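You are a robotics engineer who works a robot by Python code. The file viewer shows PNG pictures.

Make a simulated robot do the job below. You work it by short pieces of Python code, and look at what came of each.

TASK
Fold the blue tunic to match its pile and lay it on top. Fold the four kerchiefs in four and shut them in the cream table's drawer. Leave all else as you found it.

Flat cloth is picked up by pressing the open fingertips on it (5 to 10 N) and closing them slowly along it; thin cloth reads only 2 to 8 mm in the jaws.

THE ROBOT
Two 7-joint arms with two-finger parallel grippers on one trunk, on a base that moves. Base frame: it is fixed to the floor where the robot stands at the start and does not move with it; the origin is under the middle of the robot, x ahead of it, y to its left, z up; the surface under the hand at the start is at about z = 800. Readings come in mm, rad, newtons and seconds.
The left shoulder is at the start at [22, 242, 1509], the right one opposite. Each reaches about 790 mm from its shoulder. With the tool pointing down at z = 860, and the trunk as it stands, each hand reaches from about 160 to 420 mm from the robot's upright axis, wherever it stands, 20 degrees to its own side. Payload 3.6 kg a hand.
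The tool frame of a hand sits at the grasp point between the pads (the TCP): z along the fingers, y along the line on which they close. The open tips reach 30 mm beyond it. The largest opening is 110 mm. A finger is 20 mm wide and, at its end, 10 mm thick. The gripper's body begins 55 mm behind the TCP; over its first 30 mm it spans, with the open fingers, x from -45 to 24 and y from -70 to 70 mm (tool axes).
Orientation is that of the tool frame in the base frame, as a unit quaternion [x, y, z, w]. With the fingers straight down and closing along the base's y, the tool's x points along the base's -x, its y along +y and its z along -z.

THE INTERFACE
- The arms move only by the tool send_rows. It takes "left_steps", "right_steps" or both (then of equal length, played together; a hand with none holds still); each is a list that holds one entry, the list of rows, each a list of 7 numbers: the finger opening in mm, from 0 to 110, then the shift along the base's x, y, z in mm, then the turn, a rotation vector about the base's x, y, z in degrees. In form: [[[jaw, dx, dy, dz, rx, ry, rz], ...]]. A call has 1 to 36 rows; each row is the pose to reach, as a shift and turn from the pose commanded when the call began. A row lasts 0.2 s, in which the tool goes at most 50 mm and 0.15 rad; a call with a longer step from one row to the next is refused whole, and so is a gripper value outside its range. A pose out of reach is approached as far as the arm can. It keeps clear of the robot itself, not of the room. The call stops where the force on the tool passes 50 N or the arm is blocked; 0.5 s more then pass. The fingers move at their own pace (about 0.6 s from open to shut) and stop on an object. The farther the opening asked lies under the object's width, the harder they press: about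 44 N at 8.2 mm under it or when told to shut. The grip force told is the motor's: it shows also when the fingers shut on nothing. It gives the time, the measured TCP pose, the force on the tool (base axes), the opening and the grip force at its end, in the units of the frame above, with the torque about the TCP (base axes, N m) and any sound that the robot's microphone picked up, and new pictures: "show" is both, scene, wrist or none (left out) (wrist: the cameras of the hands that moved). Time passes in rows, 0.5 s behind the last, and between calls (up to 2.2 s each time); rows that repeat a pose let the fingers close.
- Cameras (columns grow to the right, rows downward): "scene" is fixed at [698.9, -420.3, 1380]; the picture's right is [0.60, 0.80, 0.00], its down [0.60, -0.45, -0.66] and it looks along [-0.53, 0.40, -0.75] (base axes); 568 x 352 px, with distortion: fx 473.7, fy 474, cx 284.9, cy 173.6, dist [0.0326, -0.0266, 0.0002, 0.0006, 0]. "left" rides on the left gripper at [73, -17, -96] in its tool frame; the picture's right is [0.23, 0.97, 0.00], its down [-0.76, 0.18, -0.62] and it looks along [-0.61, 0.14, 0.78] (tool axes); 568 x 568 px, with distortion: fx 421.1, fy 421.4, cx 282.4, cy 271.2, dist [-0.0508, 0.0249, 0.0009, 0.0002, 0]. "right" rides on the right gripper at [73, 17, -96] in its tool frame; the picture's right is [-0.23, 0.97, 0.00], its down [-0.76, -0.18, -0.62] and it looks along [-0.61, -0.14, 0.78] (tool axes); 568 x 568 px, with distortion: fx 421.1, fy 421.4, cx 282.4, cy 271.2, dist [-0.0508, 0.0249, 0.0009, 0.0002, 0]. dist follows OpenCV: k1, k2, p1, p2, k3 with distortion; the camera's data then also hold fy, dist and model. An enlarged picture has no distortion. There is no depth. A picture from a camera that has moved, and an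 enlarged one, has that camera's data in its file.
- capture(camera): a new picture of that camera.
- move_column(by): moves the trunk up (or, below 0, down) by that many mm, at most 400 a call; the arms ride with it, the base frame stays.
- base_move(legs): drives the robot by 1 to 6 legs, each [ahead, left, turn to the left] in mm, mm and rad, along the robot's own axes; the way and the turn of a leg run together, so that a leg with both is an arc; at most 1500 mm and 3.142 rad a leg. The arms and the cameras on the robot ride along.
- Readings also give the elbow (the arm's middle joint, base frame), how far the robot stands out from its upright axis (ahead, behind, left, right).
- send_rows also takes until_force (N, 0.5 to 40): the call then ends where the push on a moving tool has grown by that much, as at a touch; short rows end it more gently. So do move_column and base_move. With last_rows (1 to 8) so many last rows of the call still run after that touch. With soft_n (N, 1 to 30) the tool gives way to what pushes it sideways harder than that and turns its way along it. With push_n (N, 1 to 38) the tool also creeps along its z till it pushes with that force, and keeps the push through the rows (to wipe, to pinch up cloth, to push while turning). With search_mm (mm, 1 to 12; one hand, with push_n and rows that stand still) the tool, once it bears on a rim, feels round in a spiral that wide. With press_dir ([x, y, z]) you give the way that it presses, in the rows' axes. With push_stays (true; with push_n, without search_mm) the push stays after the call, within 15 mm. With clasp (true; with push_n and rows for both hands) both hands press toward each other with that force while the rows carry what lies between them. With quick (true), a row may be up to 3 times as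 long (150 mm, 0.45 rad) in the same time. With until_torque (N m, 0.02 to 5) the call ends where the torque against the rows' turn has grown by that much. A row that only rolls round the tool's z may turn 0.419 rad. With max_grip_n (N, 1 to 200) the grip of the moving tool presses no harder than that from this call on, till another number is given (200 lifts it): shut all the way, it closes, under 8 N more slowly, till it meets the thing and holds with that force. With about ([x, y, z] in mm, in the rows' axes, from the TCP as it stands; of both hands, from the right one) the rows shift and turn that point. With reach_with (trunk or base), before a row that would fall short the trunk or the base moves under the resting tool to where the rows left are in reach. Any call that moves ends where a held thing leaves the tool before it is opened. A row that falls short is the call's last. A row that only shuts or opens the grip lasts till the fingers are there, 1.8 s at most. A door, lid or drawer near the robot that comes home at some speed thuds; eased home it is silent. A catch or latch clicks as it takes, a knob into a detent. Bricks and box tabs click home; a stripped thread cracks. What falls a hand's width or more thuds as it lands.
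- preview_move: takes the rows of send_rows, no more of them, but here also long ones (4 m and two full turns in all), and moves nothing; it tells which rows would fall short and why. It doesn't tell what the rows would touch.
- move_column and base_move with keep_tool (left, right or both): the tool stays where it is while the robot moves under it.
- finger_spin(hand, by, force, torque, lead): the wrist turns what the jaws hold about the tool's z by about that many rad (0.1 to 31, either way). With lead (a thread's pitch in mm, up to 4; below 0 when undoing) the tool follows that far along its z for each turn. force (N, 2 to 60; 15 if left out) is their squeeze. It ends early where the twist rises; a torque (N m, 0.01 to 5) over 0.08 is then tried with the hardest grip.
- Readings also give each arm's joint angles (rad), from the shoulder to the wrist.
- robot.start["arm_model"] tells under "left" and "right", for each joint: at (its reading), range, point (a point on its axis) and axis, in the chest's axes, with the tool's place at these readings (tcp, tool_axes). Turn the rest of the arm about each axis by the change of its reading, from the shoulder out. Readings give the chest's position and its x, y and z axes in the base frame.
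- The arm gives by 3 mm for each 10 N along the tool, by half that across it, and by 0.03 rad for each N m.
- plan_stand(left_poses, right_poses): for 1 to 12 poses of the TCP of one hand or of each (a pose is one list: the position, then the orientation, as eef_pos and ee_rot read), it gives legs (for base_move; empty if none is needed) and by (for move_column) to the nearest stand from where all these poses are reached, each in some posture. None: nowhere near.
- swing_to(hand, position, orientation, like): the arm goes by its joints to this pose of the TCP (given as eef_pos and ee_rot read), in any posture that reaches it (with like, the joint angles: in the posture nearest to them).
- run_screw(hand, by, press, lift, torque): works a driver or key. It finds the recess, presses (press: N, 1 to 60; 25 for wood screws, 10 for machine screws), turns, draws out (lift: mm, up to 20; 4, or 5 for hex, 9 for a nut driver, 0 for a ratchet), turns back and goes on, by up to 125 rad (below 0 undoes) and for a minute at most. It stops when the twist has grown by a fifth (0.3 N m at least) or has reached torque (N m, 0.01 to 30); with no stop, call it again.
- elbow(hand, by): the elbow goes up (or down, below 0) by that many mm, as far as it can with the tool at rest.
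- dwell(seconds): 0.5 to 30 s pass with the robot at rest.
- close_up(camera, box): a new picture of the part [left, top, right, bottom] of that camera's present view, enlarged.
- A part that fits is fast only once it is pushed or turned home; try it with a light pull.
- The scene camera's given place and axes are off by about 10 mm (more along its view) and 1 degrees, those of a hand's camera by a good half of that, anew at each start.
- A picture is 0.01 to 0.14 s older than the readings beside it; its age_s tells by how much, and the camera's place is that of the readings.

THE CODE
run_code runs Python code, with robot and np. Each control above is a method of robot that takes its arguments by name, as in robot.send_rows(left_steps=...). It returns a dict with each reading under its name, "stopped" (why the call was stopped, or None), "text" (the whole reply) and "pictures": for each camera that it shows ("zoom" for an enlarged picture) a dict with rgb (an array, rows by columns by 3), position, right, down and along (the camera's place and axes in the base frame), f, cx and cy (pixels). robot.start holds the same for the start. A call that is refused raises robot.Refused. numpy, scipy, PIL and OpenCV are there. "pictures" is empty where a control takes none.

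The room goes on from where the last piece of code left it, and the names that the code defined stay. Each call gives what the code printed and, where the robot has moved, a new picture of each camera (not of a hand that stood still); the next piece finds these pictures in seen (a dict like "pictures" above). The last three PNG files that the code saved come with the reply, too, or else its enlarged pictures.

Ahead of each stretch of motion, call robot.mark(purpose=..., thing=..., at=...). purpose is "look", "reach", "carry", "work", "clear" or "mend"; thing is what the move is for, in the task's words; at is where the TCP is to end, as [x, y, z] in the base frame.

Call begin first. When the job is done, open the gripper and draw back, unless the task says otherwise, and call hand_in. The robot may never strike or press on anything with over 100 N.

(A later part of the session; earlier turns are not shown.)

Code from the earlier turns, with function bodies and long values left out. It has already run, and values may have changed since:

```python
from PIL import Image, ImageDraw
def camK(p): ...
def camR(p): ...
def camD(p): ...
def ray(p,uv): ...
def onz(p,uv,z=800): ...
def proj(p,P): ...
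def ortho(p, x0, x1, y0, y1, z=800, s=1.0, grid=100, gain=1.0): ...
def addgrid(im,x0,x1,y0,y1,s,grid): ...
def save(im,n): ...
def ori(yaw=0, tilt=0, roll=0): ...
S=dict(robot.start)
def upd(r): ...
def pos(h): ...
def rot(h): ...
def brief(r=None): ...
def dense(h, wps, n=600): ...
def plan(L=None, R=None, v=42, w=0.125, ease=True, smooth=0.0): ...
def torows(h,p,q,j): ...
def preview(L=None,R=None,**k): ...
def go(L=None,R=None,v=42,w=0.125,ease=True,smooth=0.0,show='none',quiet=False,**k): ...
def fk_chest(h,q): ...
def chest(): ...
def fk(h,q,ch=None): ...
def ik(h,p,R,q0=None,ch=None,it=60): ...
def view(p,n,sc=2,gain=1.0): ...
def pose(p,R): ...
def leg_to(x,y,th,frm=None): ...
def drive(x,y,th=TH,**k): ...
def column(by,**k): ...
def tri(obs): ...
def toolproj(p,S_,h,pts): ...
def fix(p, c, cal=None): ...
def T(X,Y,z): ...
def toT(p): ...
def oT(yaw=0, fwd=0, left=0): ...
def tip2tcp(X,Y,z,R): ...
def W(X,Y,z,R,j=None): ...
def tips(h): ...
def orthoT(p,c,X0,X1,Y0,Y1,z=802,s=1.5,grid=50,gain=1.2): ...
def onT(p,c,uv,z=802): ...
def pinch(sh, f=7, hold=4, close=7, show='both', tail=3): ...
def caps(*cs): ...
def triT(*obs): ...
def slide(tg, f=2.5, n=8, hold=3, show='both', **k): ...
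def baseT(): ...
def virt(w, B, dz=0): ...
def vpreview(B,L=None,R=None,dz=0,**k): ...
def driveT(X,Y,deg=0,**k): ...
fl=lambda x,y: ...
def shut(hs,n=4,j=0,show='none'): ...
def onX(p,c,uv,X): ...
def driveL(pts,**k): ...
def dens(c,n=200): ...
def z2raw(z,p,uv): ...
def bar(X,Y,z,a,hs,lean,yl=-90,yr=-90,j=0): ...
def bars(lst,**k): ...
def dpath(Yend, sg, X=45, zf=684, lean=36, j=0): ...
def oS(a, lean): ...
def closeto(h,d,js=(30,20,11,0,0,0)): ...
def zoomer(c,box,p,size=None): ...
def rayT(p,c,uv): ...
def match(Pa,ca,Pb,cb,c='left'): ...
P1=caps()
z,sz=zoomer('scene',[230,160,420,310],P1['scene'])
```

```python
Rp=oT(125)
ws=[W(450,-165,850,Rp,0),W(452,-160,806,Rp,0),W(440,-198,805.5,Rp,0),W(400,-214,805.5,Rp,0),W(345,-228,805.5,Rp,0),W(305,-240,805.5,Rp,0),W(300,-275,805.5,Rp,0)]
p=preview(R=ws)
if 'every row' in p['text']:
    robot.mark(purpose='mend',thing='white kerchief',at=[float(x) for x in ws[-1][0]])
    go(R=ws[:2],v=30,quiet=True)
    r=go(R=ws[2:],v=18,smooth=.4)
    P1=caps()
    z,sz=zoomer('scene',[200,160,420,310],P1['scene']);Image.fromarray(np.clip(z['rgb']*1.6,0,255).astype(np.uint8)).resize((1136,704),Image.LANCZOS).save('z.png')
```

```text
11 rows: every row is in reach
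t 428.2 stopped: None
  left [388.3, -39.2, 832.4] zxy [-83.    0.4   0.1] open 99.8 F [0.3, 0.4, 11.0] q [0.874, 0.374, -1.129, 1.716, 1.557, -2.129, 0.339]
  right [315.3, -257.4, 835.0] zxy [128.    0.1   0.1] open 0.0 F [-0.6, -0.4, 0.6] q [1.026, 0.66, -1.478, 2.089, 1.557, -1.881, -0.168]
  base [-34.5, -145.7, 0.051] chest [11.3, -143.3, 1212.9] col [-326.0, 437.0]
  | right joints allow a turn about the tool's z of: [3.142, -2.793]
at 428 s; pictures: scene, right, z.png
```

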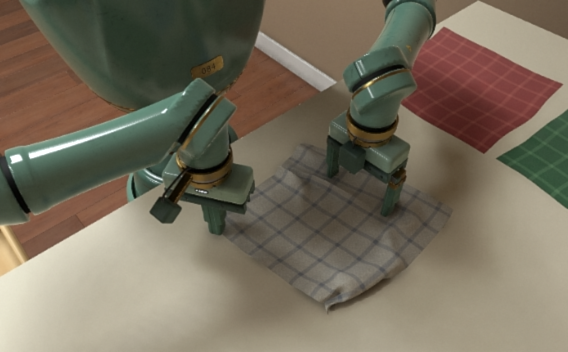

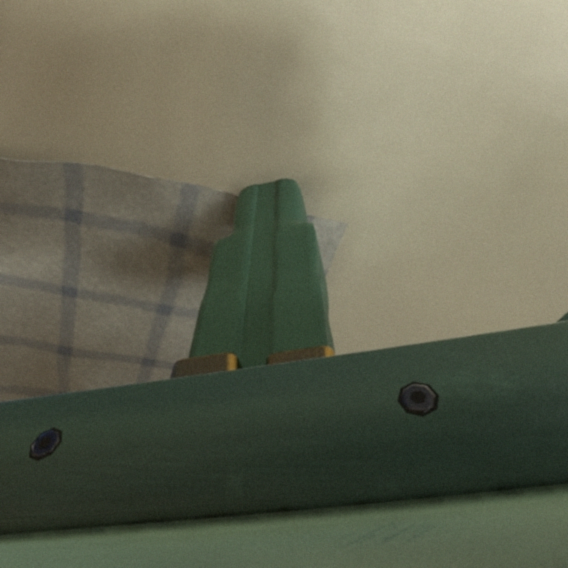

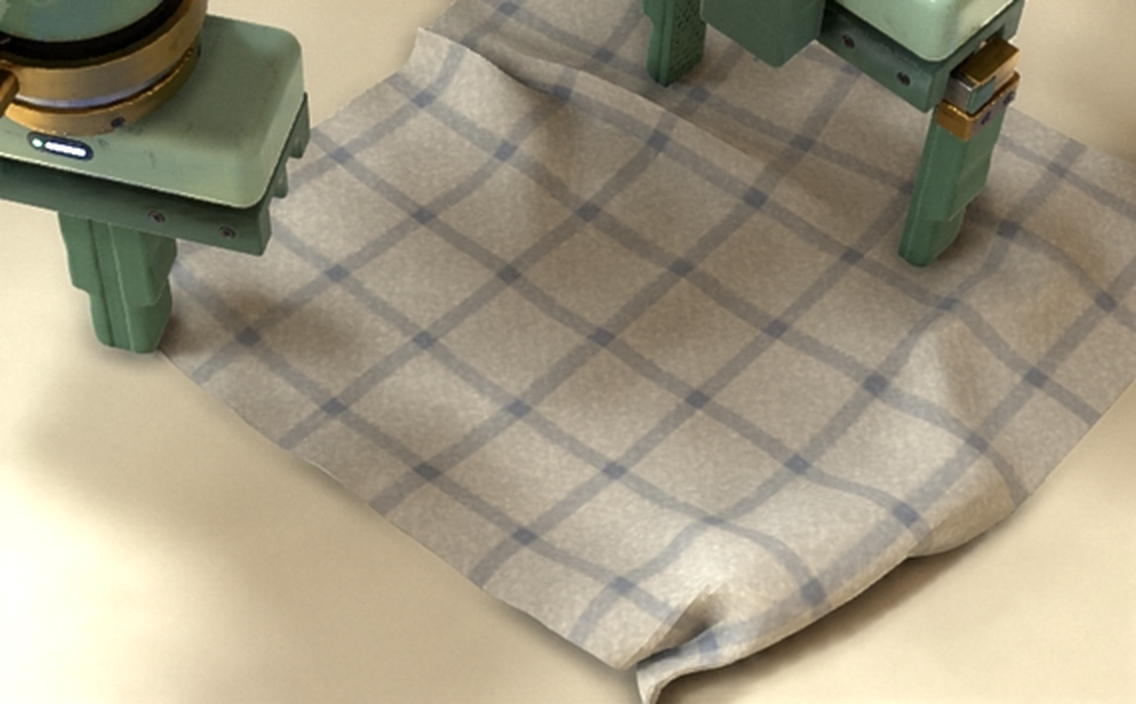

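```python
ws=[W(330,-272,850,oT(130),10),W(505,-200,885,oT(165,0,0),36)]
p=preview(R=ws)
if 'every row' in p['text']:
    r=go(R=ws,v=36,smooth=.6,quiet=True)
    P1=caps();view(P1['right'],'r.png',2,1.4)
    Image.fromarray(np.hstack([orthoT(P1[c],c,400,580,-280,-60,s=2.6,gain=1.5) for c in('scene','right')])).save('o.png')
```

```text
8 rows: every row is in reach
at 430 s; pictures: scene, right, r.png, o.png
```

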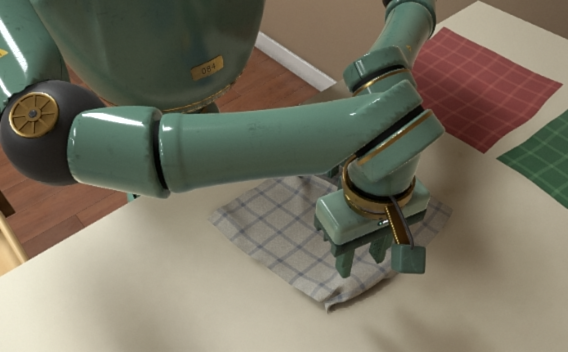

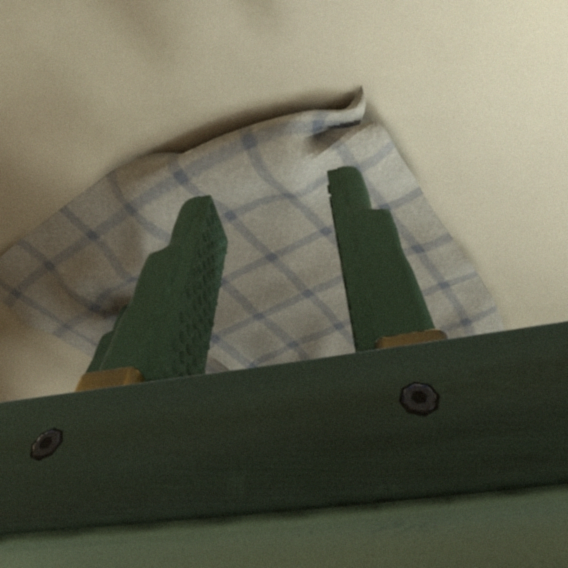

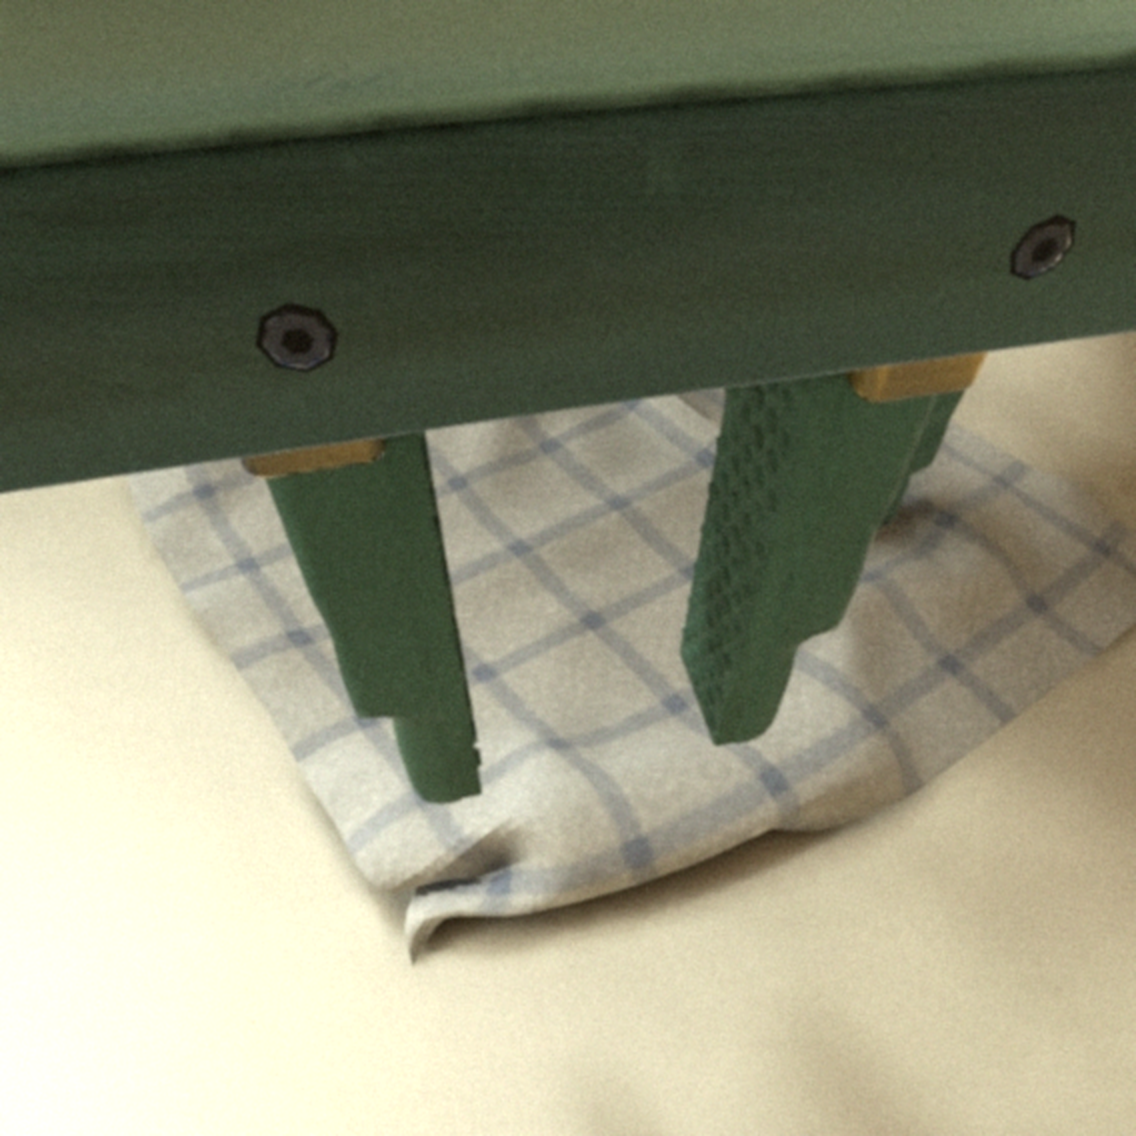

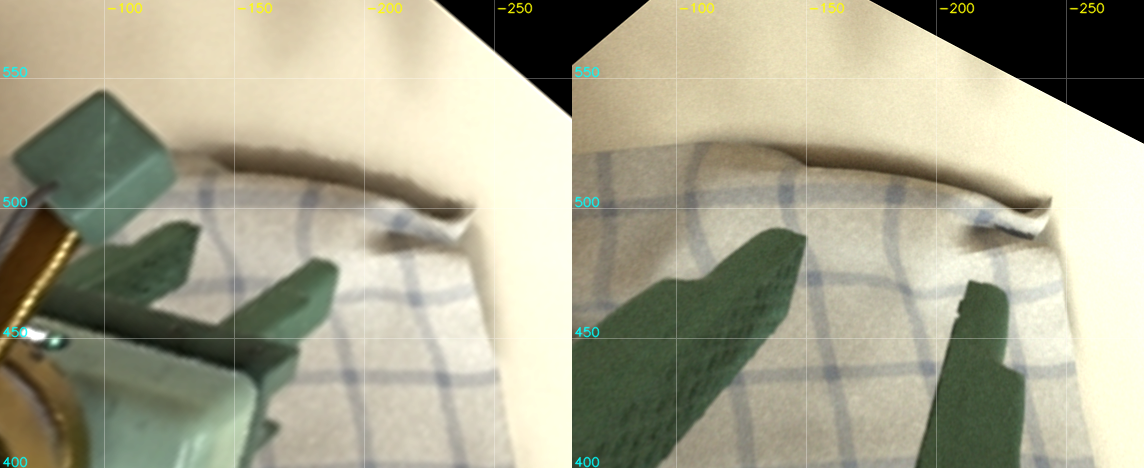

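```python
Rp=oT(95)
go(R=[W(482,-227,845,Rp,0),W(482,-227,809,Rp,0)],v=32,w=.14,smooth=.4,quiet=True)
r=slide({'right':(23,2,0,46)},f=2.5,n=6,hold=3)
P1=caps('right');view(P1['right'],'r.png',2,1.4)
```

```text
t 435.4 stopped: None
  left [388.3, -39.2, 832.4] zxy [-83.    0.4   0.1] open 99.8 F [-0.1, 0.8, 11.1] q [0.874, 0.374, -1.129, 1.716, 1.557, -2.129, 0.339]
  right [517.9, -194.6, 833.2] zxy [98.4 -0.  -0.3] open 45.5 F [-0.6, -0.9, 0.1] q [1.201, 0.204, -1.33, 1.091, 1.627, -1.754, -0.267]
  base [-34.5, -145.7, 0.051] chest [11.4, -143.2, 1213.0] col [-326.0, 437.0]
  | right joints allow a turn about the tool's z of: [3.316, -2.618]
  tips [[505.4, -224.8, 803.2]]
at 435 s; pictures: scene, right, r.png
```

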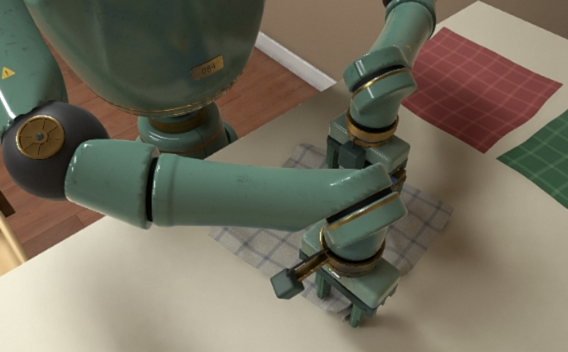

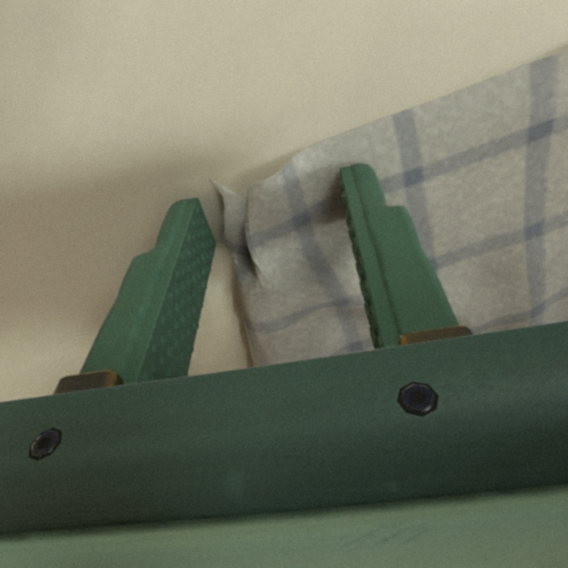

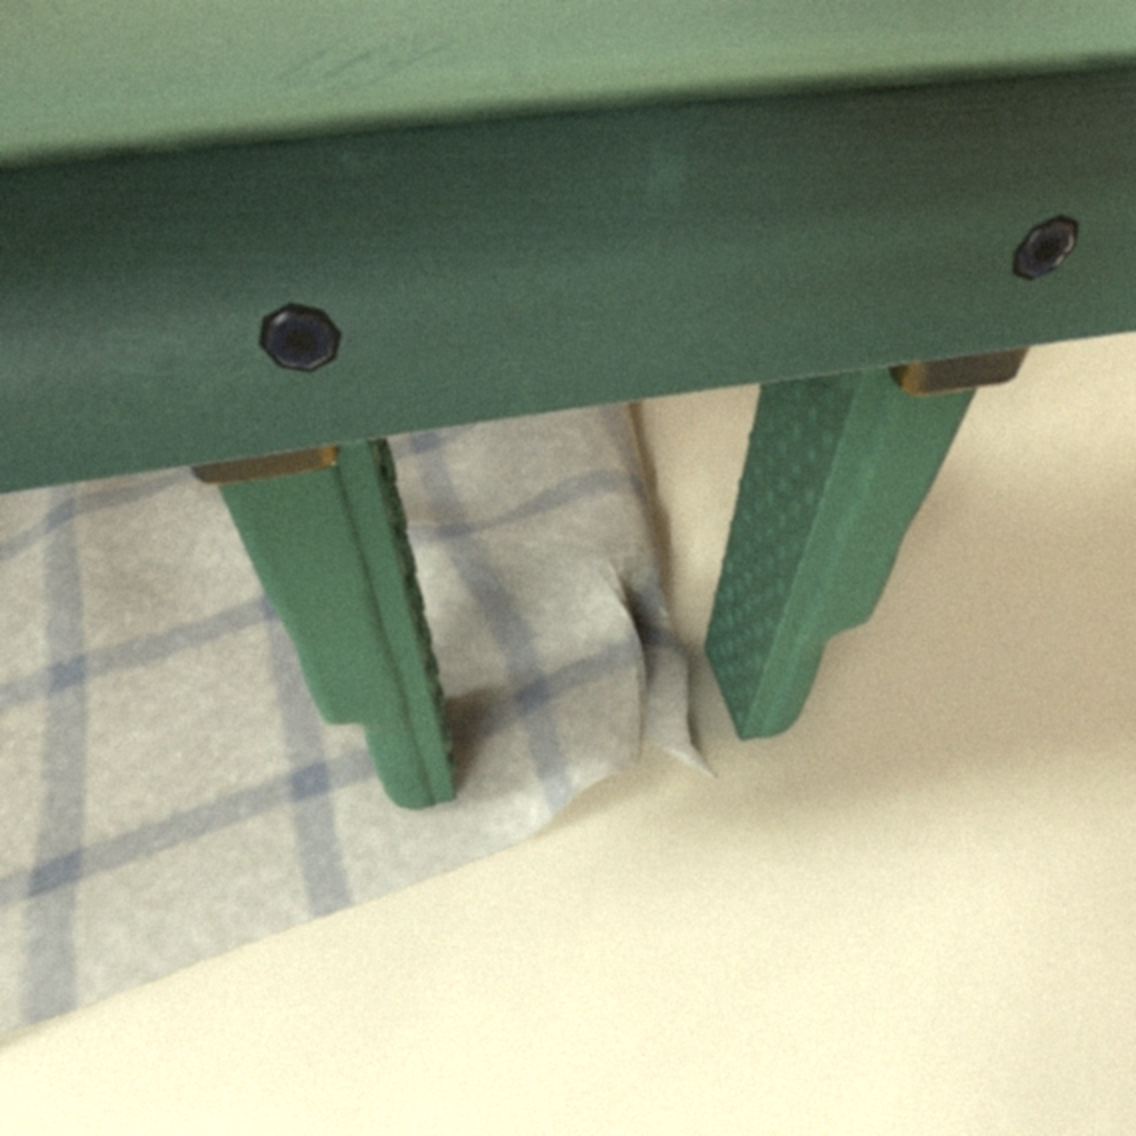

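```python
Lw=[W(385,-60,840,oT(-86),90),W(378,-35,925,oT(-81),38)]
Rw=[W(500,-226,840,oT(96),44),W(405,-238,925,oT(99),38)]
p=preview(L=Lw,R=Rw)
if 'every row' in p['text']:
    robot.mark(purpose='reach',thing='white kerchief',at=[float(x) for x in Lw[-1][0]])
    r=go(L=Lw,R=Rw,v=36,smooth=.6,quiet=True)
    P1=caps()
    for c,n in(('scene','a'),('left','b'),('right','c')): Image.fromarray(orthoT(P1[c],c,200,580,-320,80,s=2.2,gain=1.4)).save(n+'.png')
```

```text
5 rows: every row is in reach
at 438 s; pictures: scene, right, left, a.png, b.png, c.png
```

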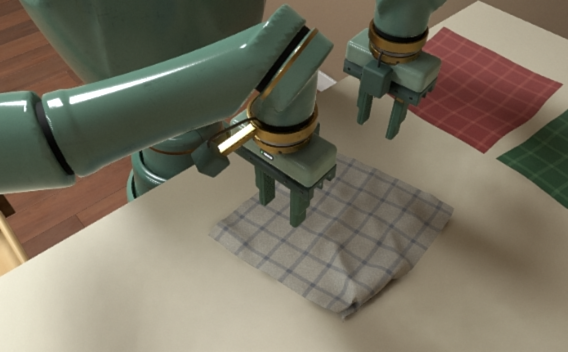

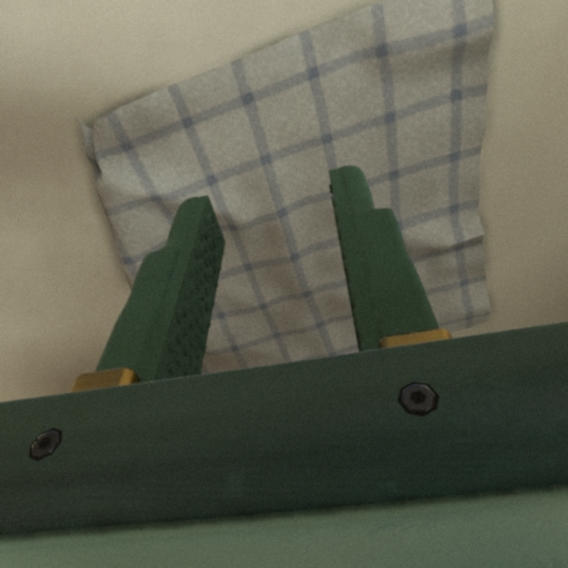

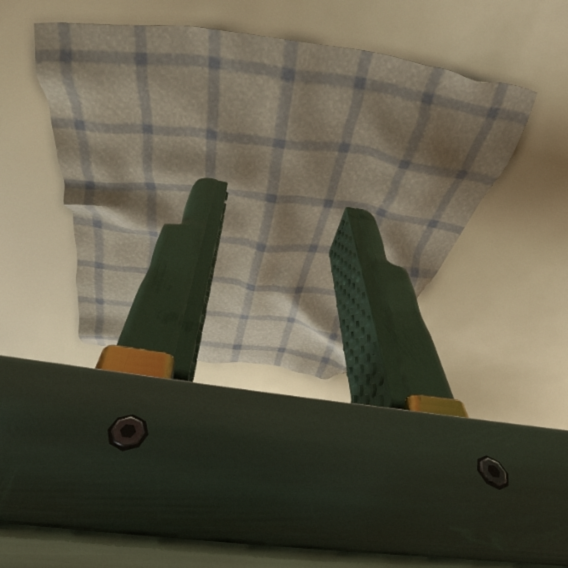

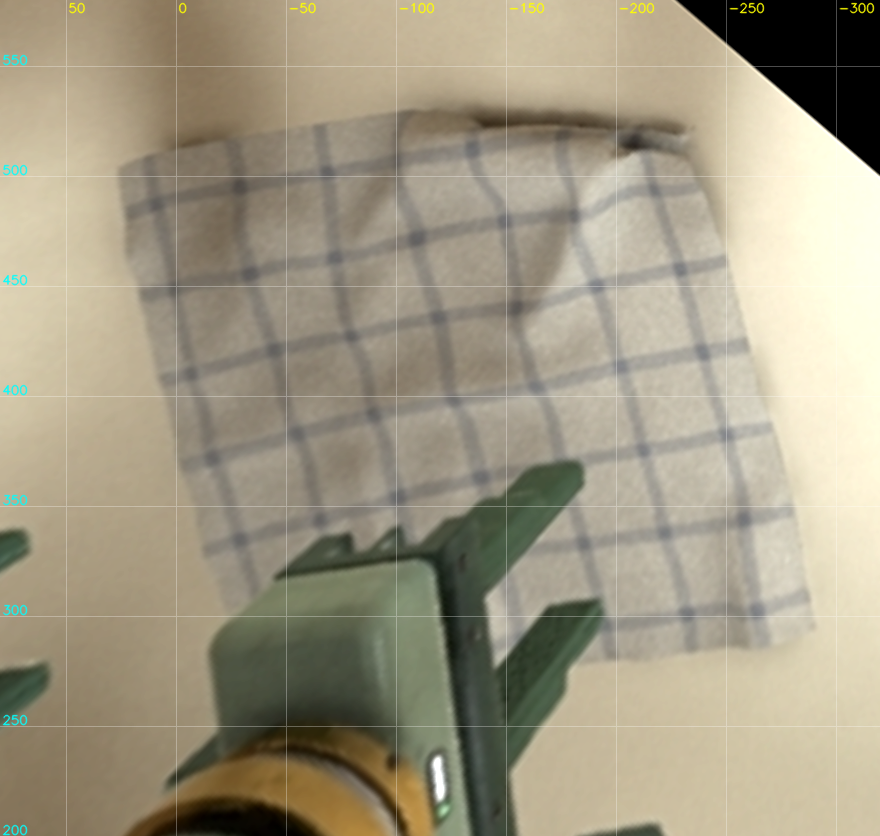

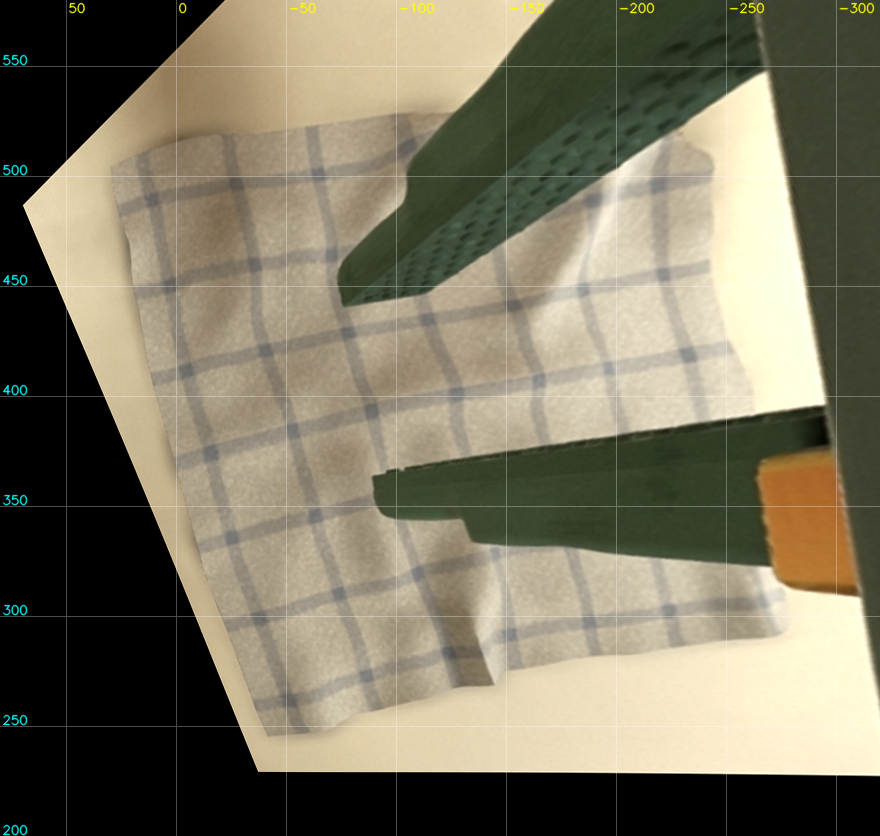

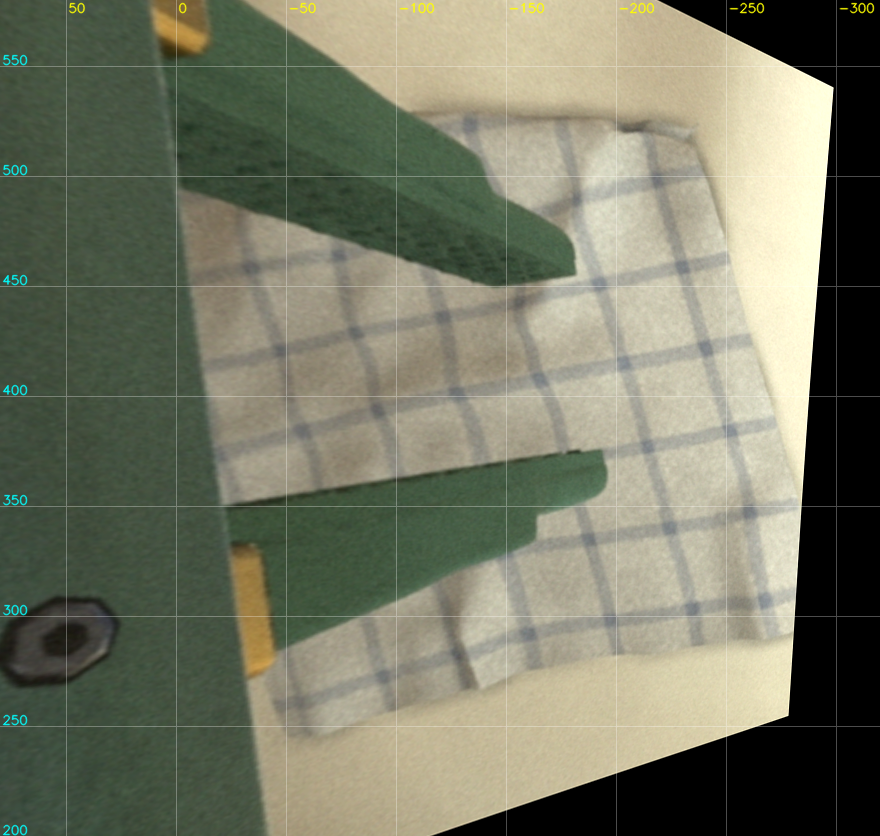

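```python
Lw=[W(378,-25,835,oT(-77),36),W(378,-25,811,oT(-77),36)];Rw=[W(420,-240,835,oT(103),36),W(420,-240,811,oT(103),36)]
robot.mark(purpose='reach',thing='white kerchief',at=[float(x) for x in Lw[-1][0]])
go(L=Lw,R=Rw,v=35,quiet=True)
r=pinch({'left':(0,0),'right':(0,0)},f=7,hold=4,close=7,tail=2,show='none')
hs=110.2
Lw,Rw=bars([(395,-133,860,10,hs,0),(285,-140,955,2,hs,0)],yr=90)
L2,R2=bars([(282,-140,922,0,hs,-14),(335,-140,864,0,hs,-28),(380,-140,827,0,hs,-38),(405,-140,814,0,hs,-40)],yr=90)
p=preview(L=Lw+L2,R=Rw+R2)
if 'every row' in p['text'] and min(S['left_opening'],S['right_opening'])>1:
    robot.mark(purpose='work',thing='white kerchief',at=[float(x) for x in L2[-1][0]])
    r=go(L=Lw,R=Rw,v=32,smooth=.7,quiet=True)
```

```text
t 442.8 stopped: None
  left [379.0, -2.4, 832.3] zxy [-73.7   0.1   0.2] open 2.0 F [0.6, -0.8, 7.0] q [0.85, 0.487, -1.11, 1.799, 1.578, -2.112, 0.466]
  right [432.9, -214.9, 833.2] zxy [106.6  -0.5   0.1] open 1.7 F [0.4, 0.3, 5.5] q [1.121, 0.424, -1.384, 1.593, 1.618, -1.831, -0.094]
  base [-34.5, -145.7, 0.051] chest [11.5, -143.3, 1212.5] col [-326.0, 437.0]
  | left joints allow a turn about the tool's z of: [3.316, -2.443]
  | right joints allow a turn about the tool's z of: [3.142, -2.793]
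  grip [43.7, 26.0] [[378.2, -24.7, 802.3], [419.6, -240.2, 803.2]]
13 rows: every row is in reach
at 445 s; pictures: scene, right, left
```

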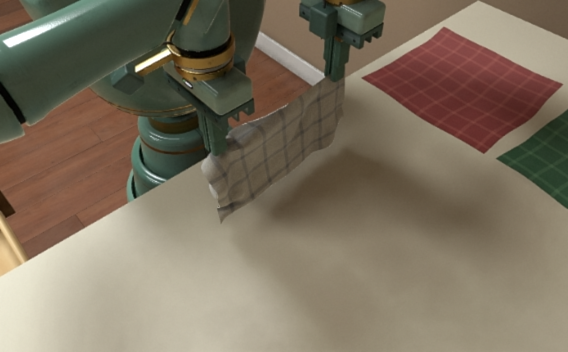

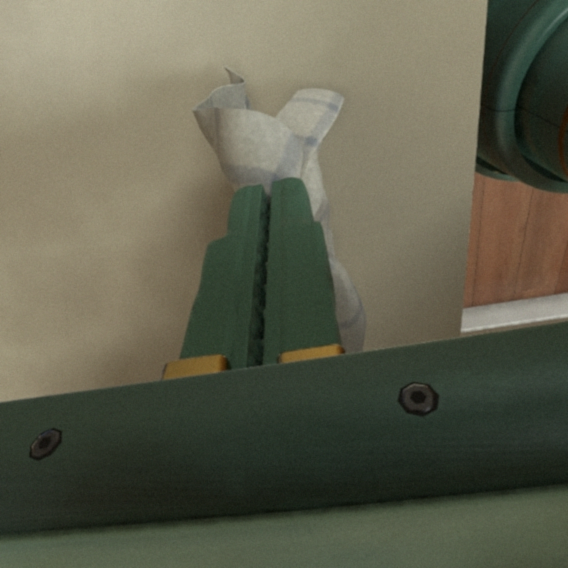

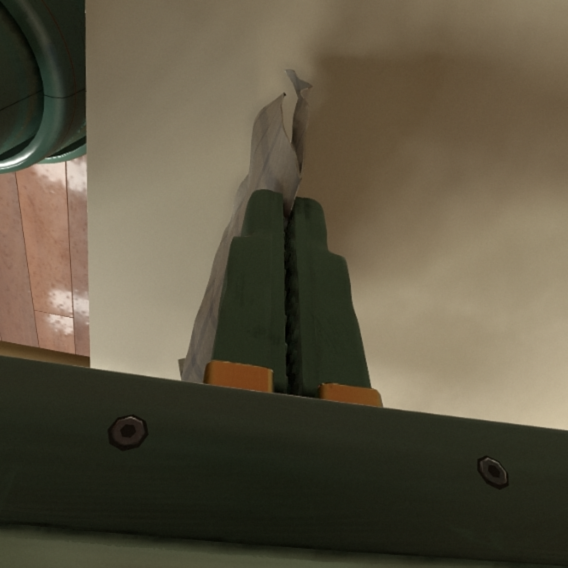

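```python
r=go(L=L2,R=R2,v=26,smooth=.7,quiet=True)
P1=caps();Image.fromarray(orthoT(P1['scene'],'scene',200,500,-320,50,z=804,s=2.6,gain=1.4)).save('o.png')
```

```text
at 450 s; pictures: scene, right, left, o.png
```

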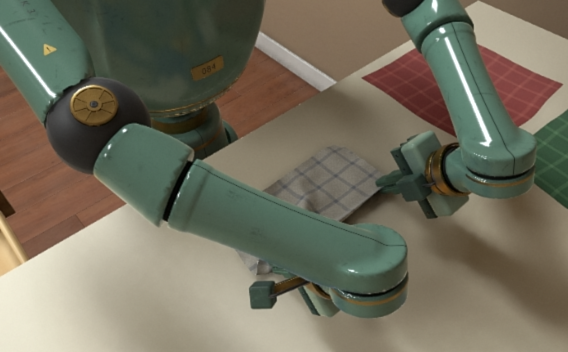

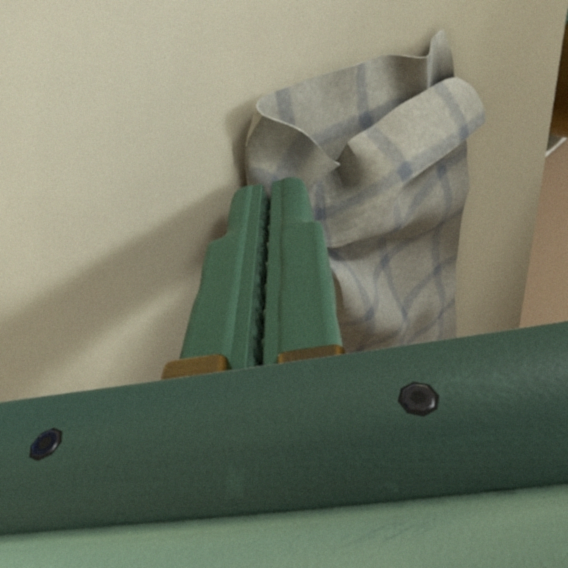

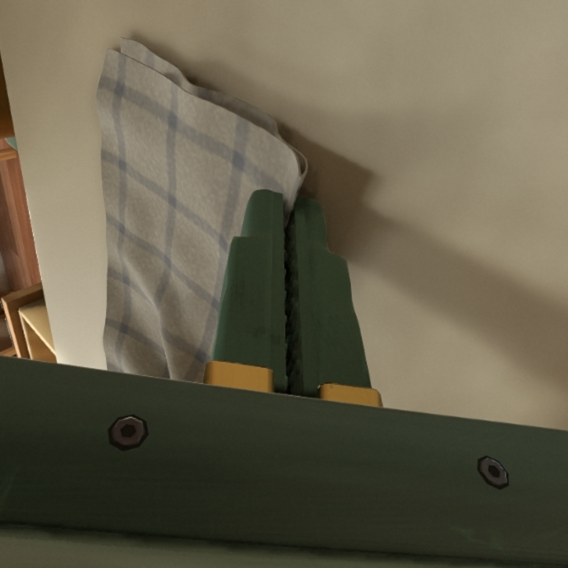

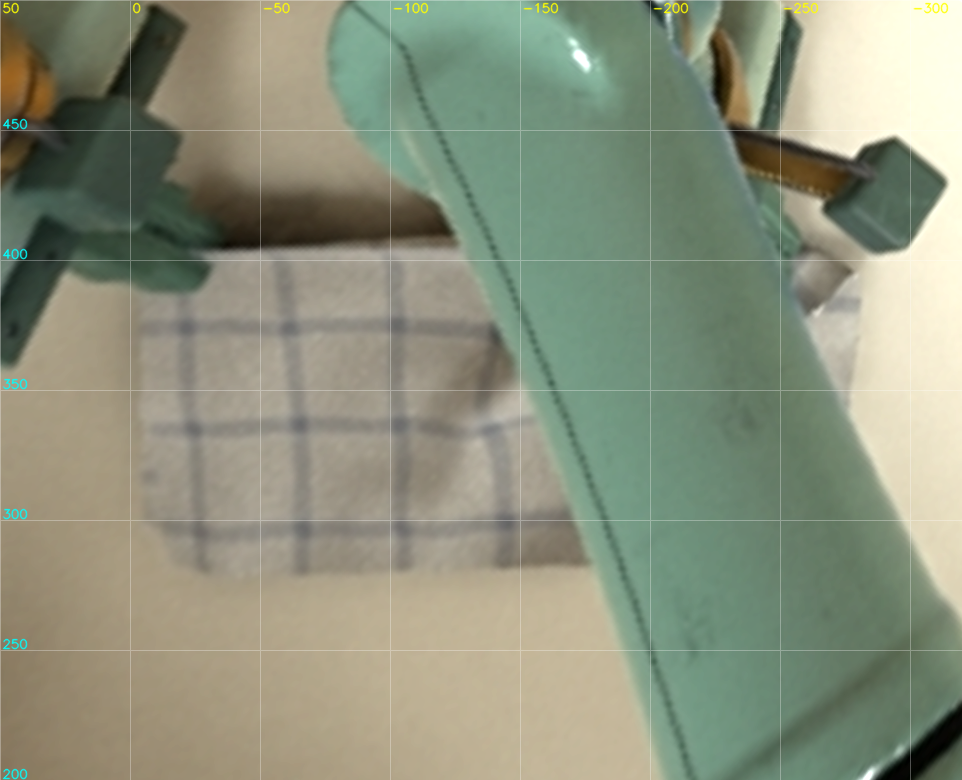

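```python
shut(['right'],n=2,j=12)
Rw=[W(425,-250,822,oT(90,-38,0),14),W(432,-250,855,oT(85,-28,0),16),W(345,-235,900,oT(10,0,0),10)]
p=preview(R=Rw)
if 'every row' in p['text']:
    robot.mark(purpose='work',thing='white kerchief',at=[float(x) for x in Rw[-1][0]])
    r=go(R=Rw,v=36,w=.14,smooth=.5,quiet=True)
    P1=caps();view(P1['right'],'r.png',2,1.3)
    Image.fromarray(np.vstack([orthoT(P1[c],c,250,440,-320,20,z=804,s=2.8,gain=1.4) for c in('scene','right')])).save('o.png')
```

```text
open [12.2] grip [0.0] None
15 rows: every row is in reach
at 453 s; pictures: scene, right, r.png, o.png
```

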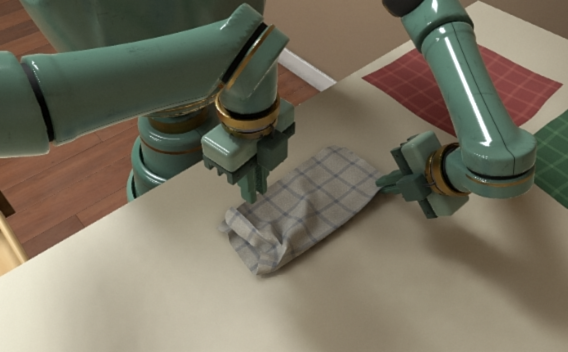

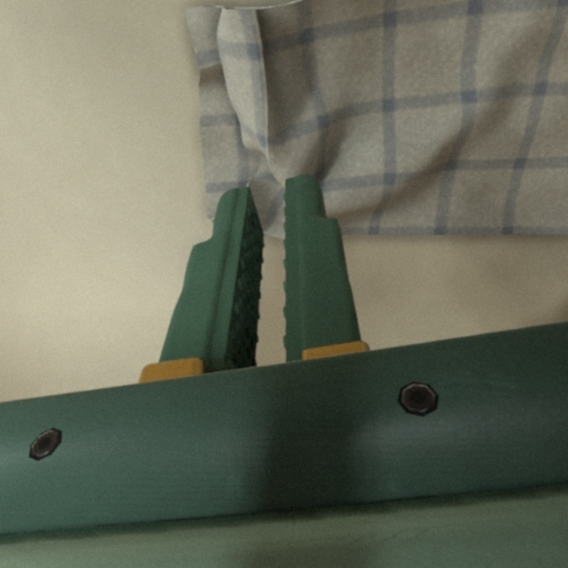

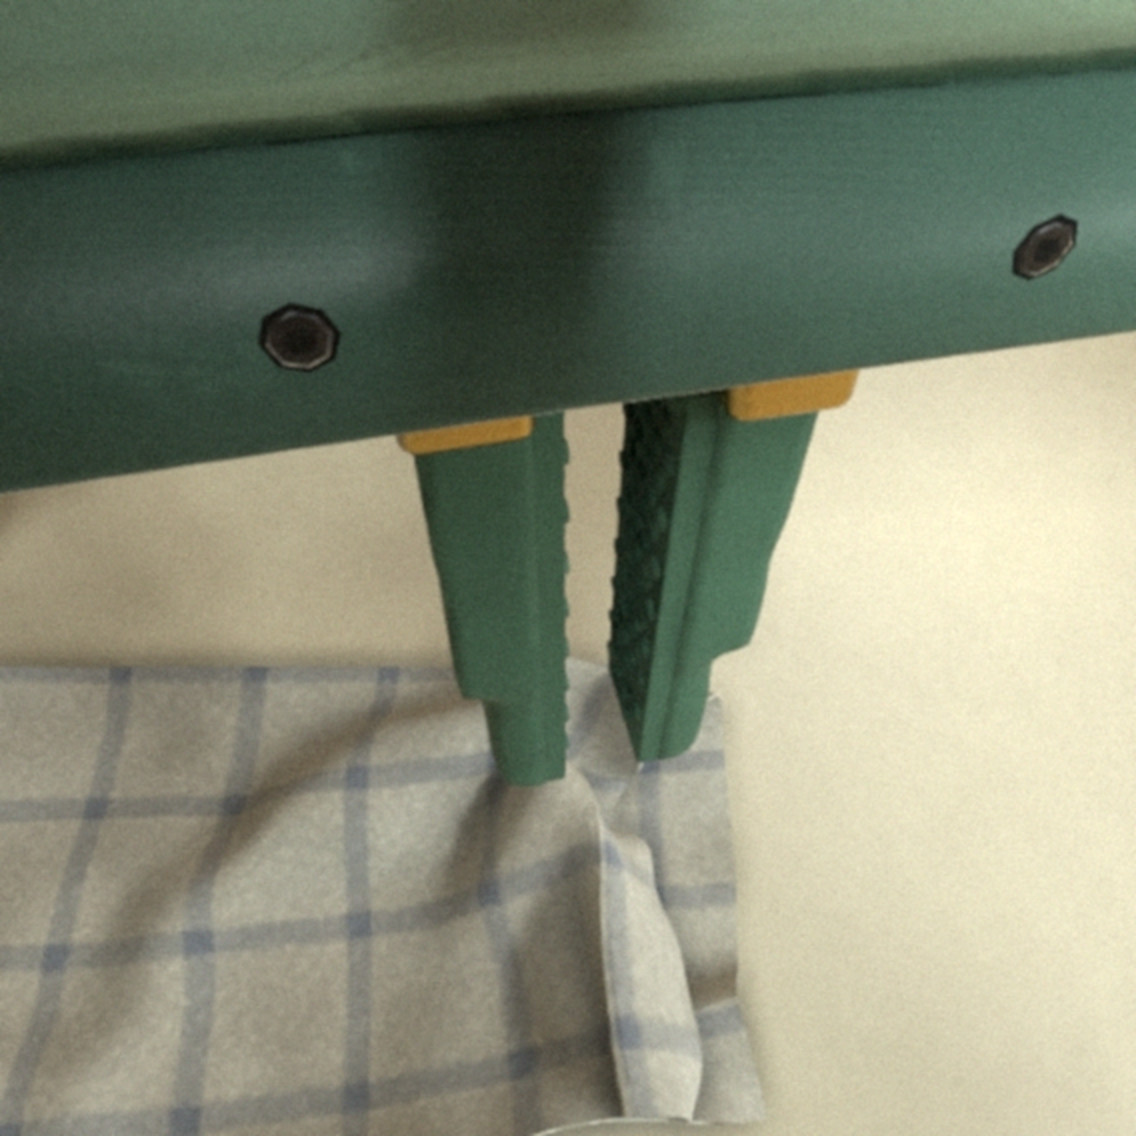

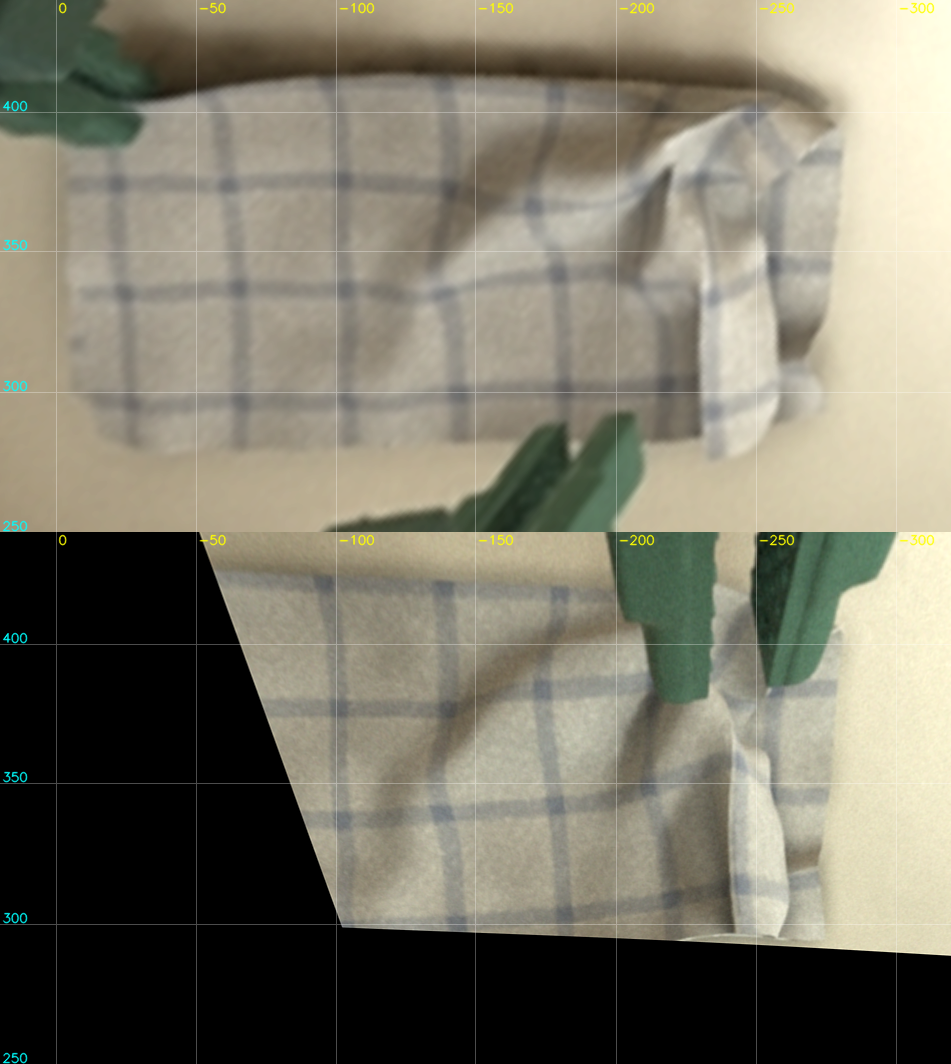

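```python
Rp=oT(0)
go(R=[W(340,-172,850,Rp,0),W(338,-168,811,Rp,0)],v=32,smooth=.4,quiet=True)
r=slide({'right':(0,-50,0,100)},f=3,n=8,hold=3)
P1=caps();view(P1['right'],'r.png',2,1.3)
z,sz=zoomer('scene',[200,130,420,300],P1['scene']);Image.fromarray(np.clip(z['rgb']*1.4,0,255).astype(np.uint8)).resize((1136,704),Image.LANCZOS).save('z.png')
```

```text
t 457.5 stopped: None
  left [424.8, -6.1, 836.8] zxy [-87.2 -40.1  -0.9] open 2.0 F [0.0, -4.2, -0.5] q [1.157, 0.099, -1.185, 0.709, 2.384, -2.531, 0.038]
  right [350.1, -195.7, 833.8] zxy [ 3.8  0.1 -0.2] open 99.5 F [0.5, 4.4, 3.3] q [1.393, 0.422, -1.841, 1.873, 1.618, -1.532, 1.986]
  base [-34.5, -145.7, 0.051] chest [12.2, -143.0, 1212.4] col [-326.0, 437.0]
  | right joints allow a turn about the tool's z of: [1.047, -4.887]
  tips [[338.0, -216.1, 803.8]]
at 458 s; pictures: scene, right, r.png, z.png
```

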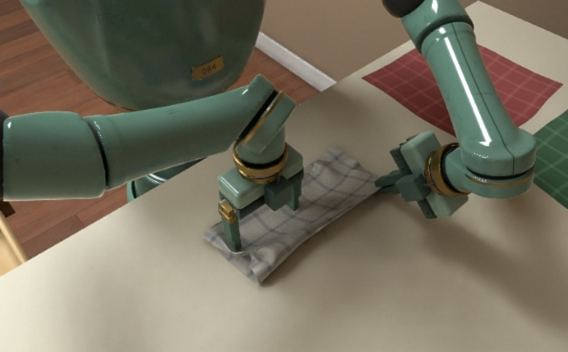

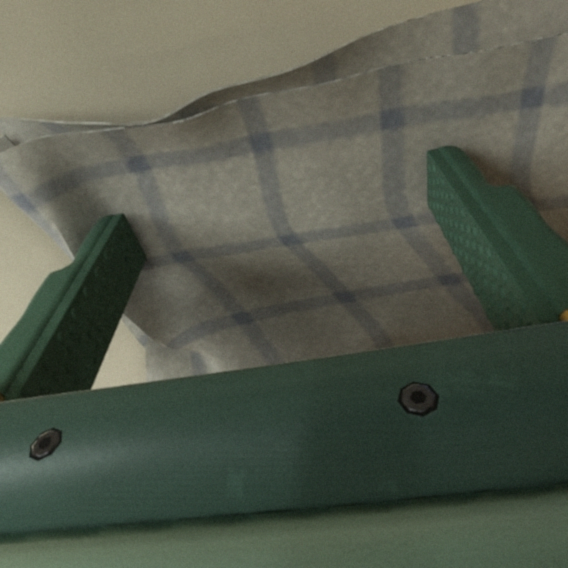

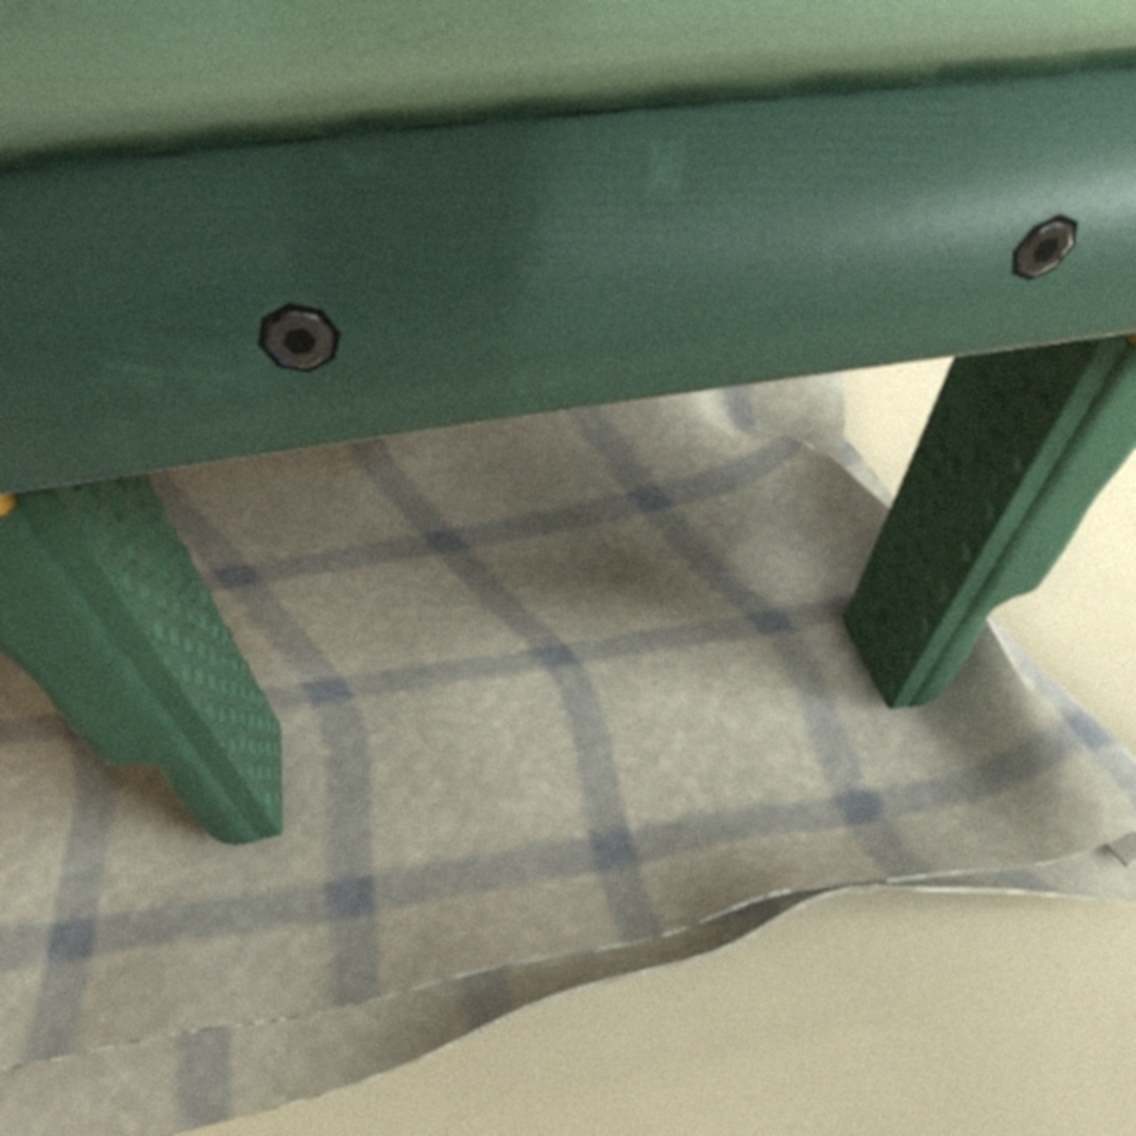

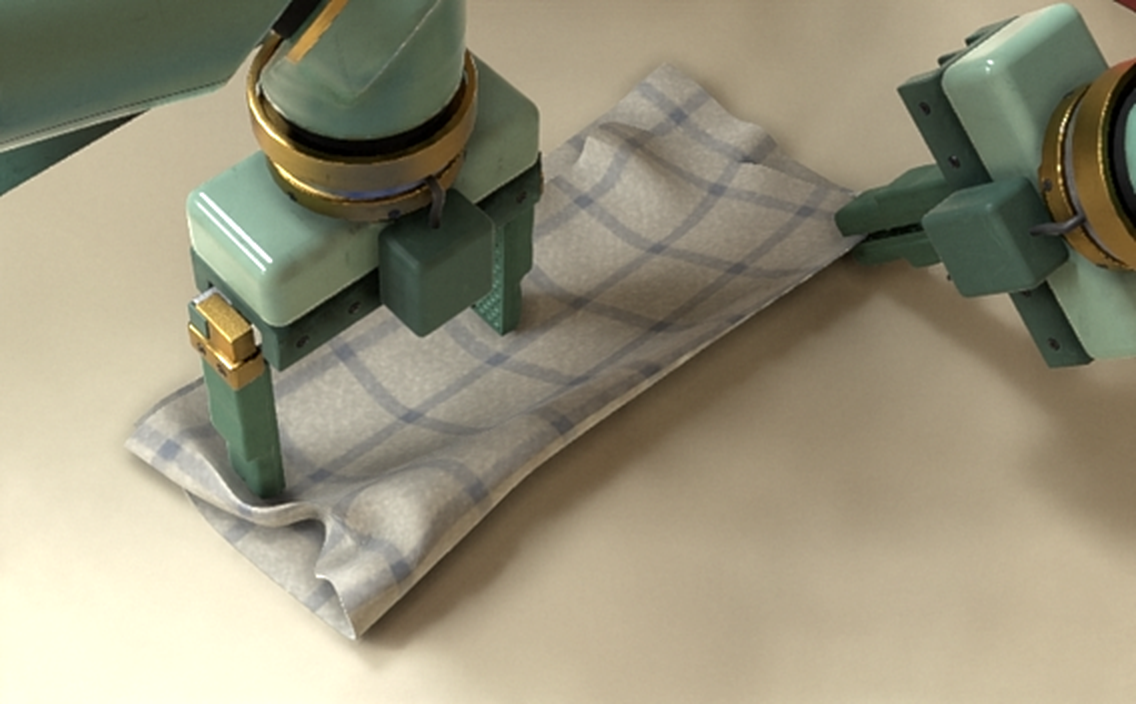

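```python
ws=[W(338,-203,803.8,Rp,100),W(338,-200,807.5,Rp,100),W(336,-262,807.5,Rp,100),W(340,-255,850,Rp,95),W(345,-160,915,Rp,80)]
go(R=ws[:3],v=14,quiet=True)
r=go(R=ws[3:],v=36,smooth=.5)
P1=caps()
z,sz=zoomer('scene',[190,130,410,310],P1['scene']);Image.fromarray(np.clip(z['rgb']*1.4,0,255).astype(np.uint8)).resize((1136,704),Image.LANCZOS).save('z.png')
Image.fromarray(np.vstack([orthoT(P1[c],c,250,440,-330,20,z=804,s=2.8,gain=1.4) for c in('scene','right')])).save('o.png')
```

```text
t 461.0 stopped: None
  left [425.2, -5.0, 836.9] zxy [-87.1 -40.   -0.6] open 2.0 F [0.6, -0.3, -0.4] q [1.159, 0.099, -1.187, 0.707, 2.384, -2.534, 0.038]
  right [353.6, -138.8, 944.7] zxy [ 3.2 -0.2  0.1] open 79.2 F [0.1, -0.7, -0.1] q [1.658, 0.267, -1.773, 1.88, 1.97, -1.658, 2.124]
  base [-34.5, -145.8, 0.051] chest [12.4, -143.2, 1212.3] col [-326.0, 437.0]
  | right joints allow a turn about the tool's z of: [1.571, -5.585]
at 461 s; pictures: scene, right, z.png, o.png
```

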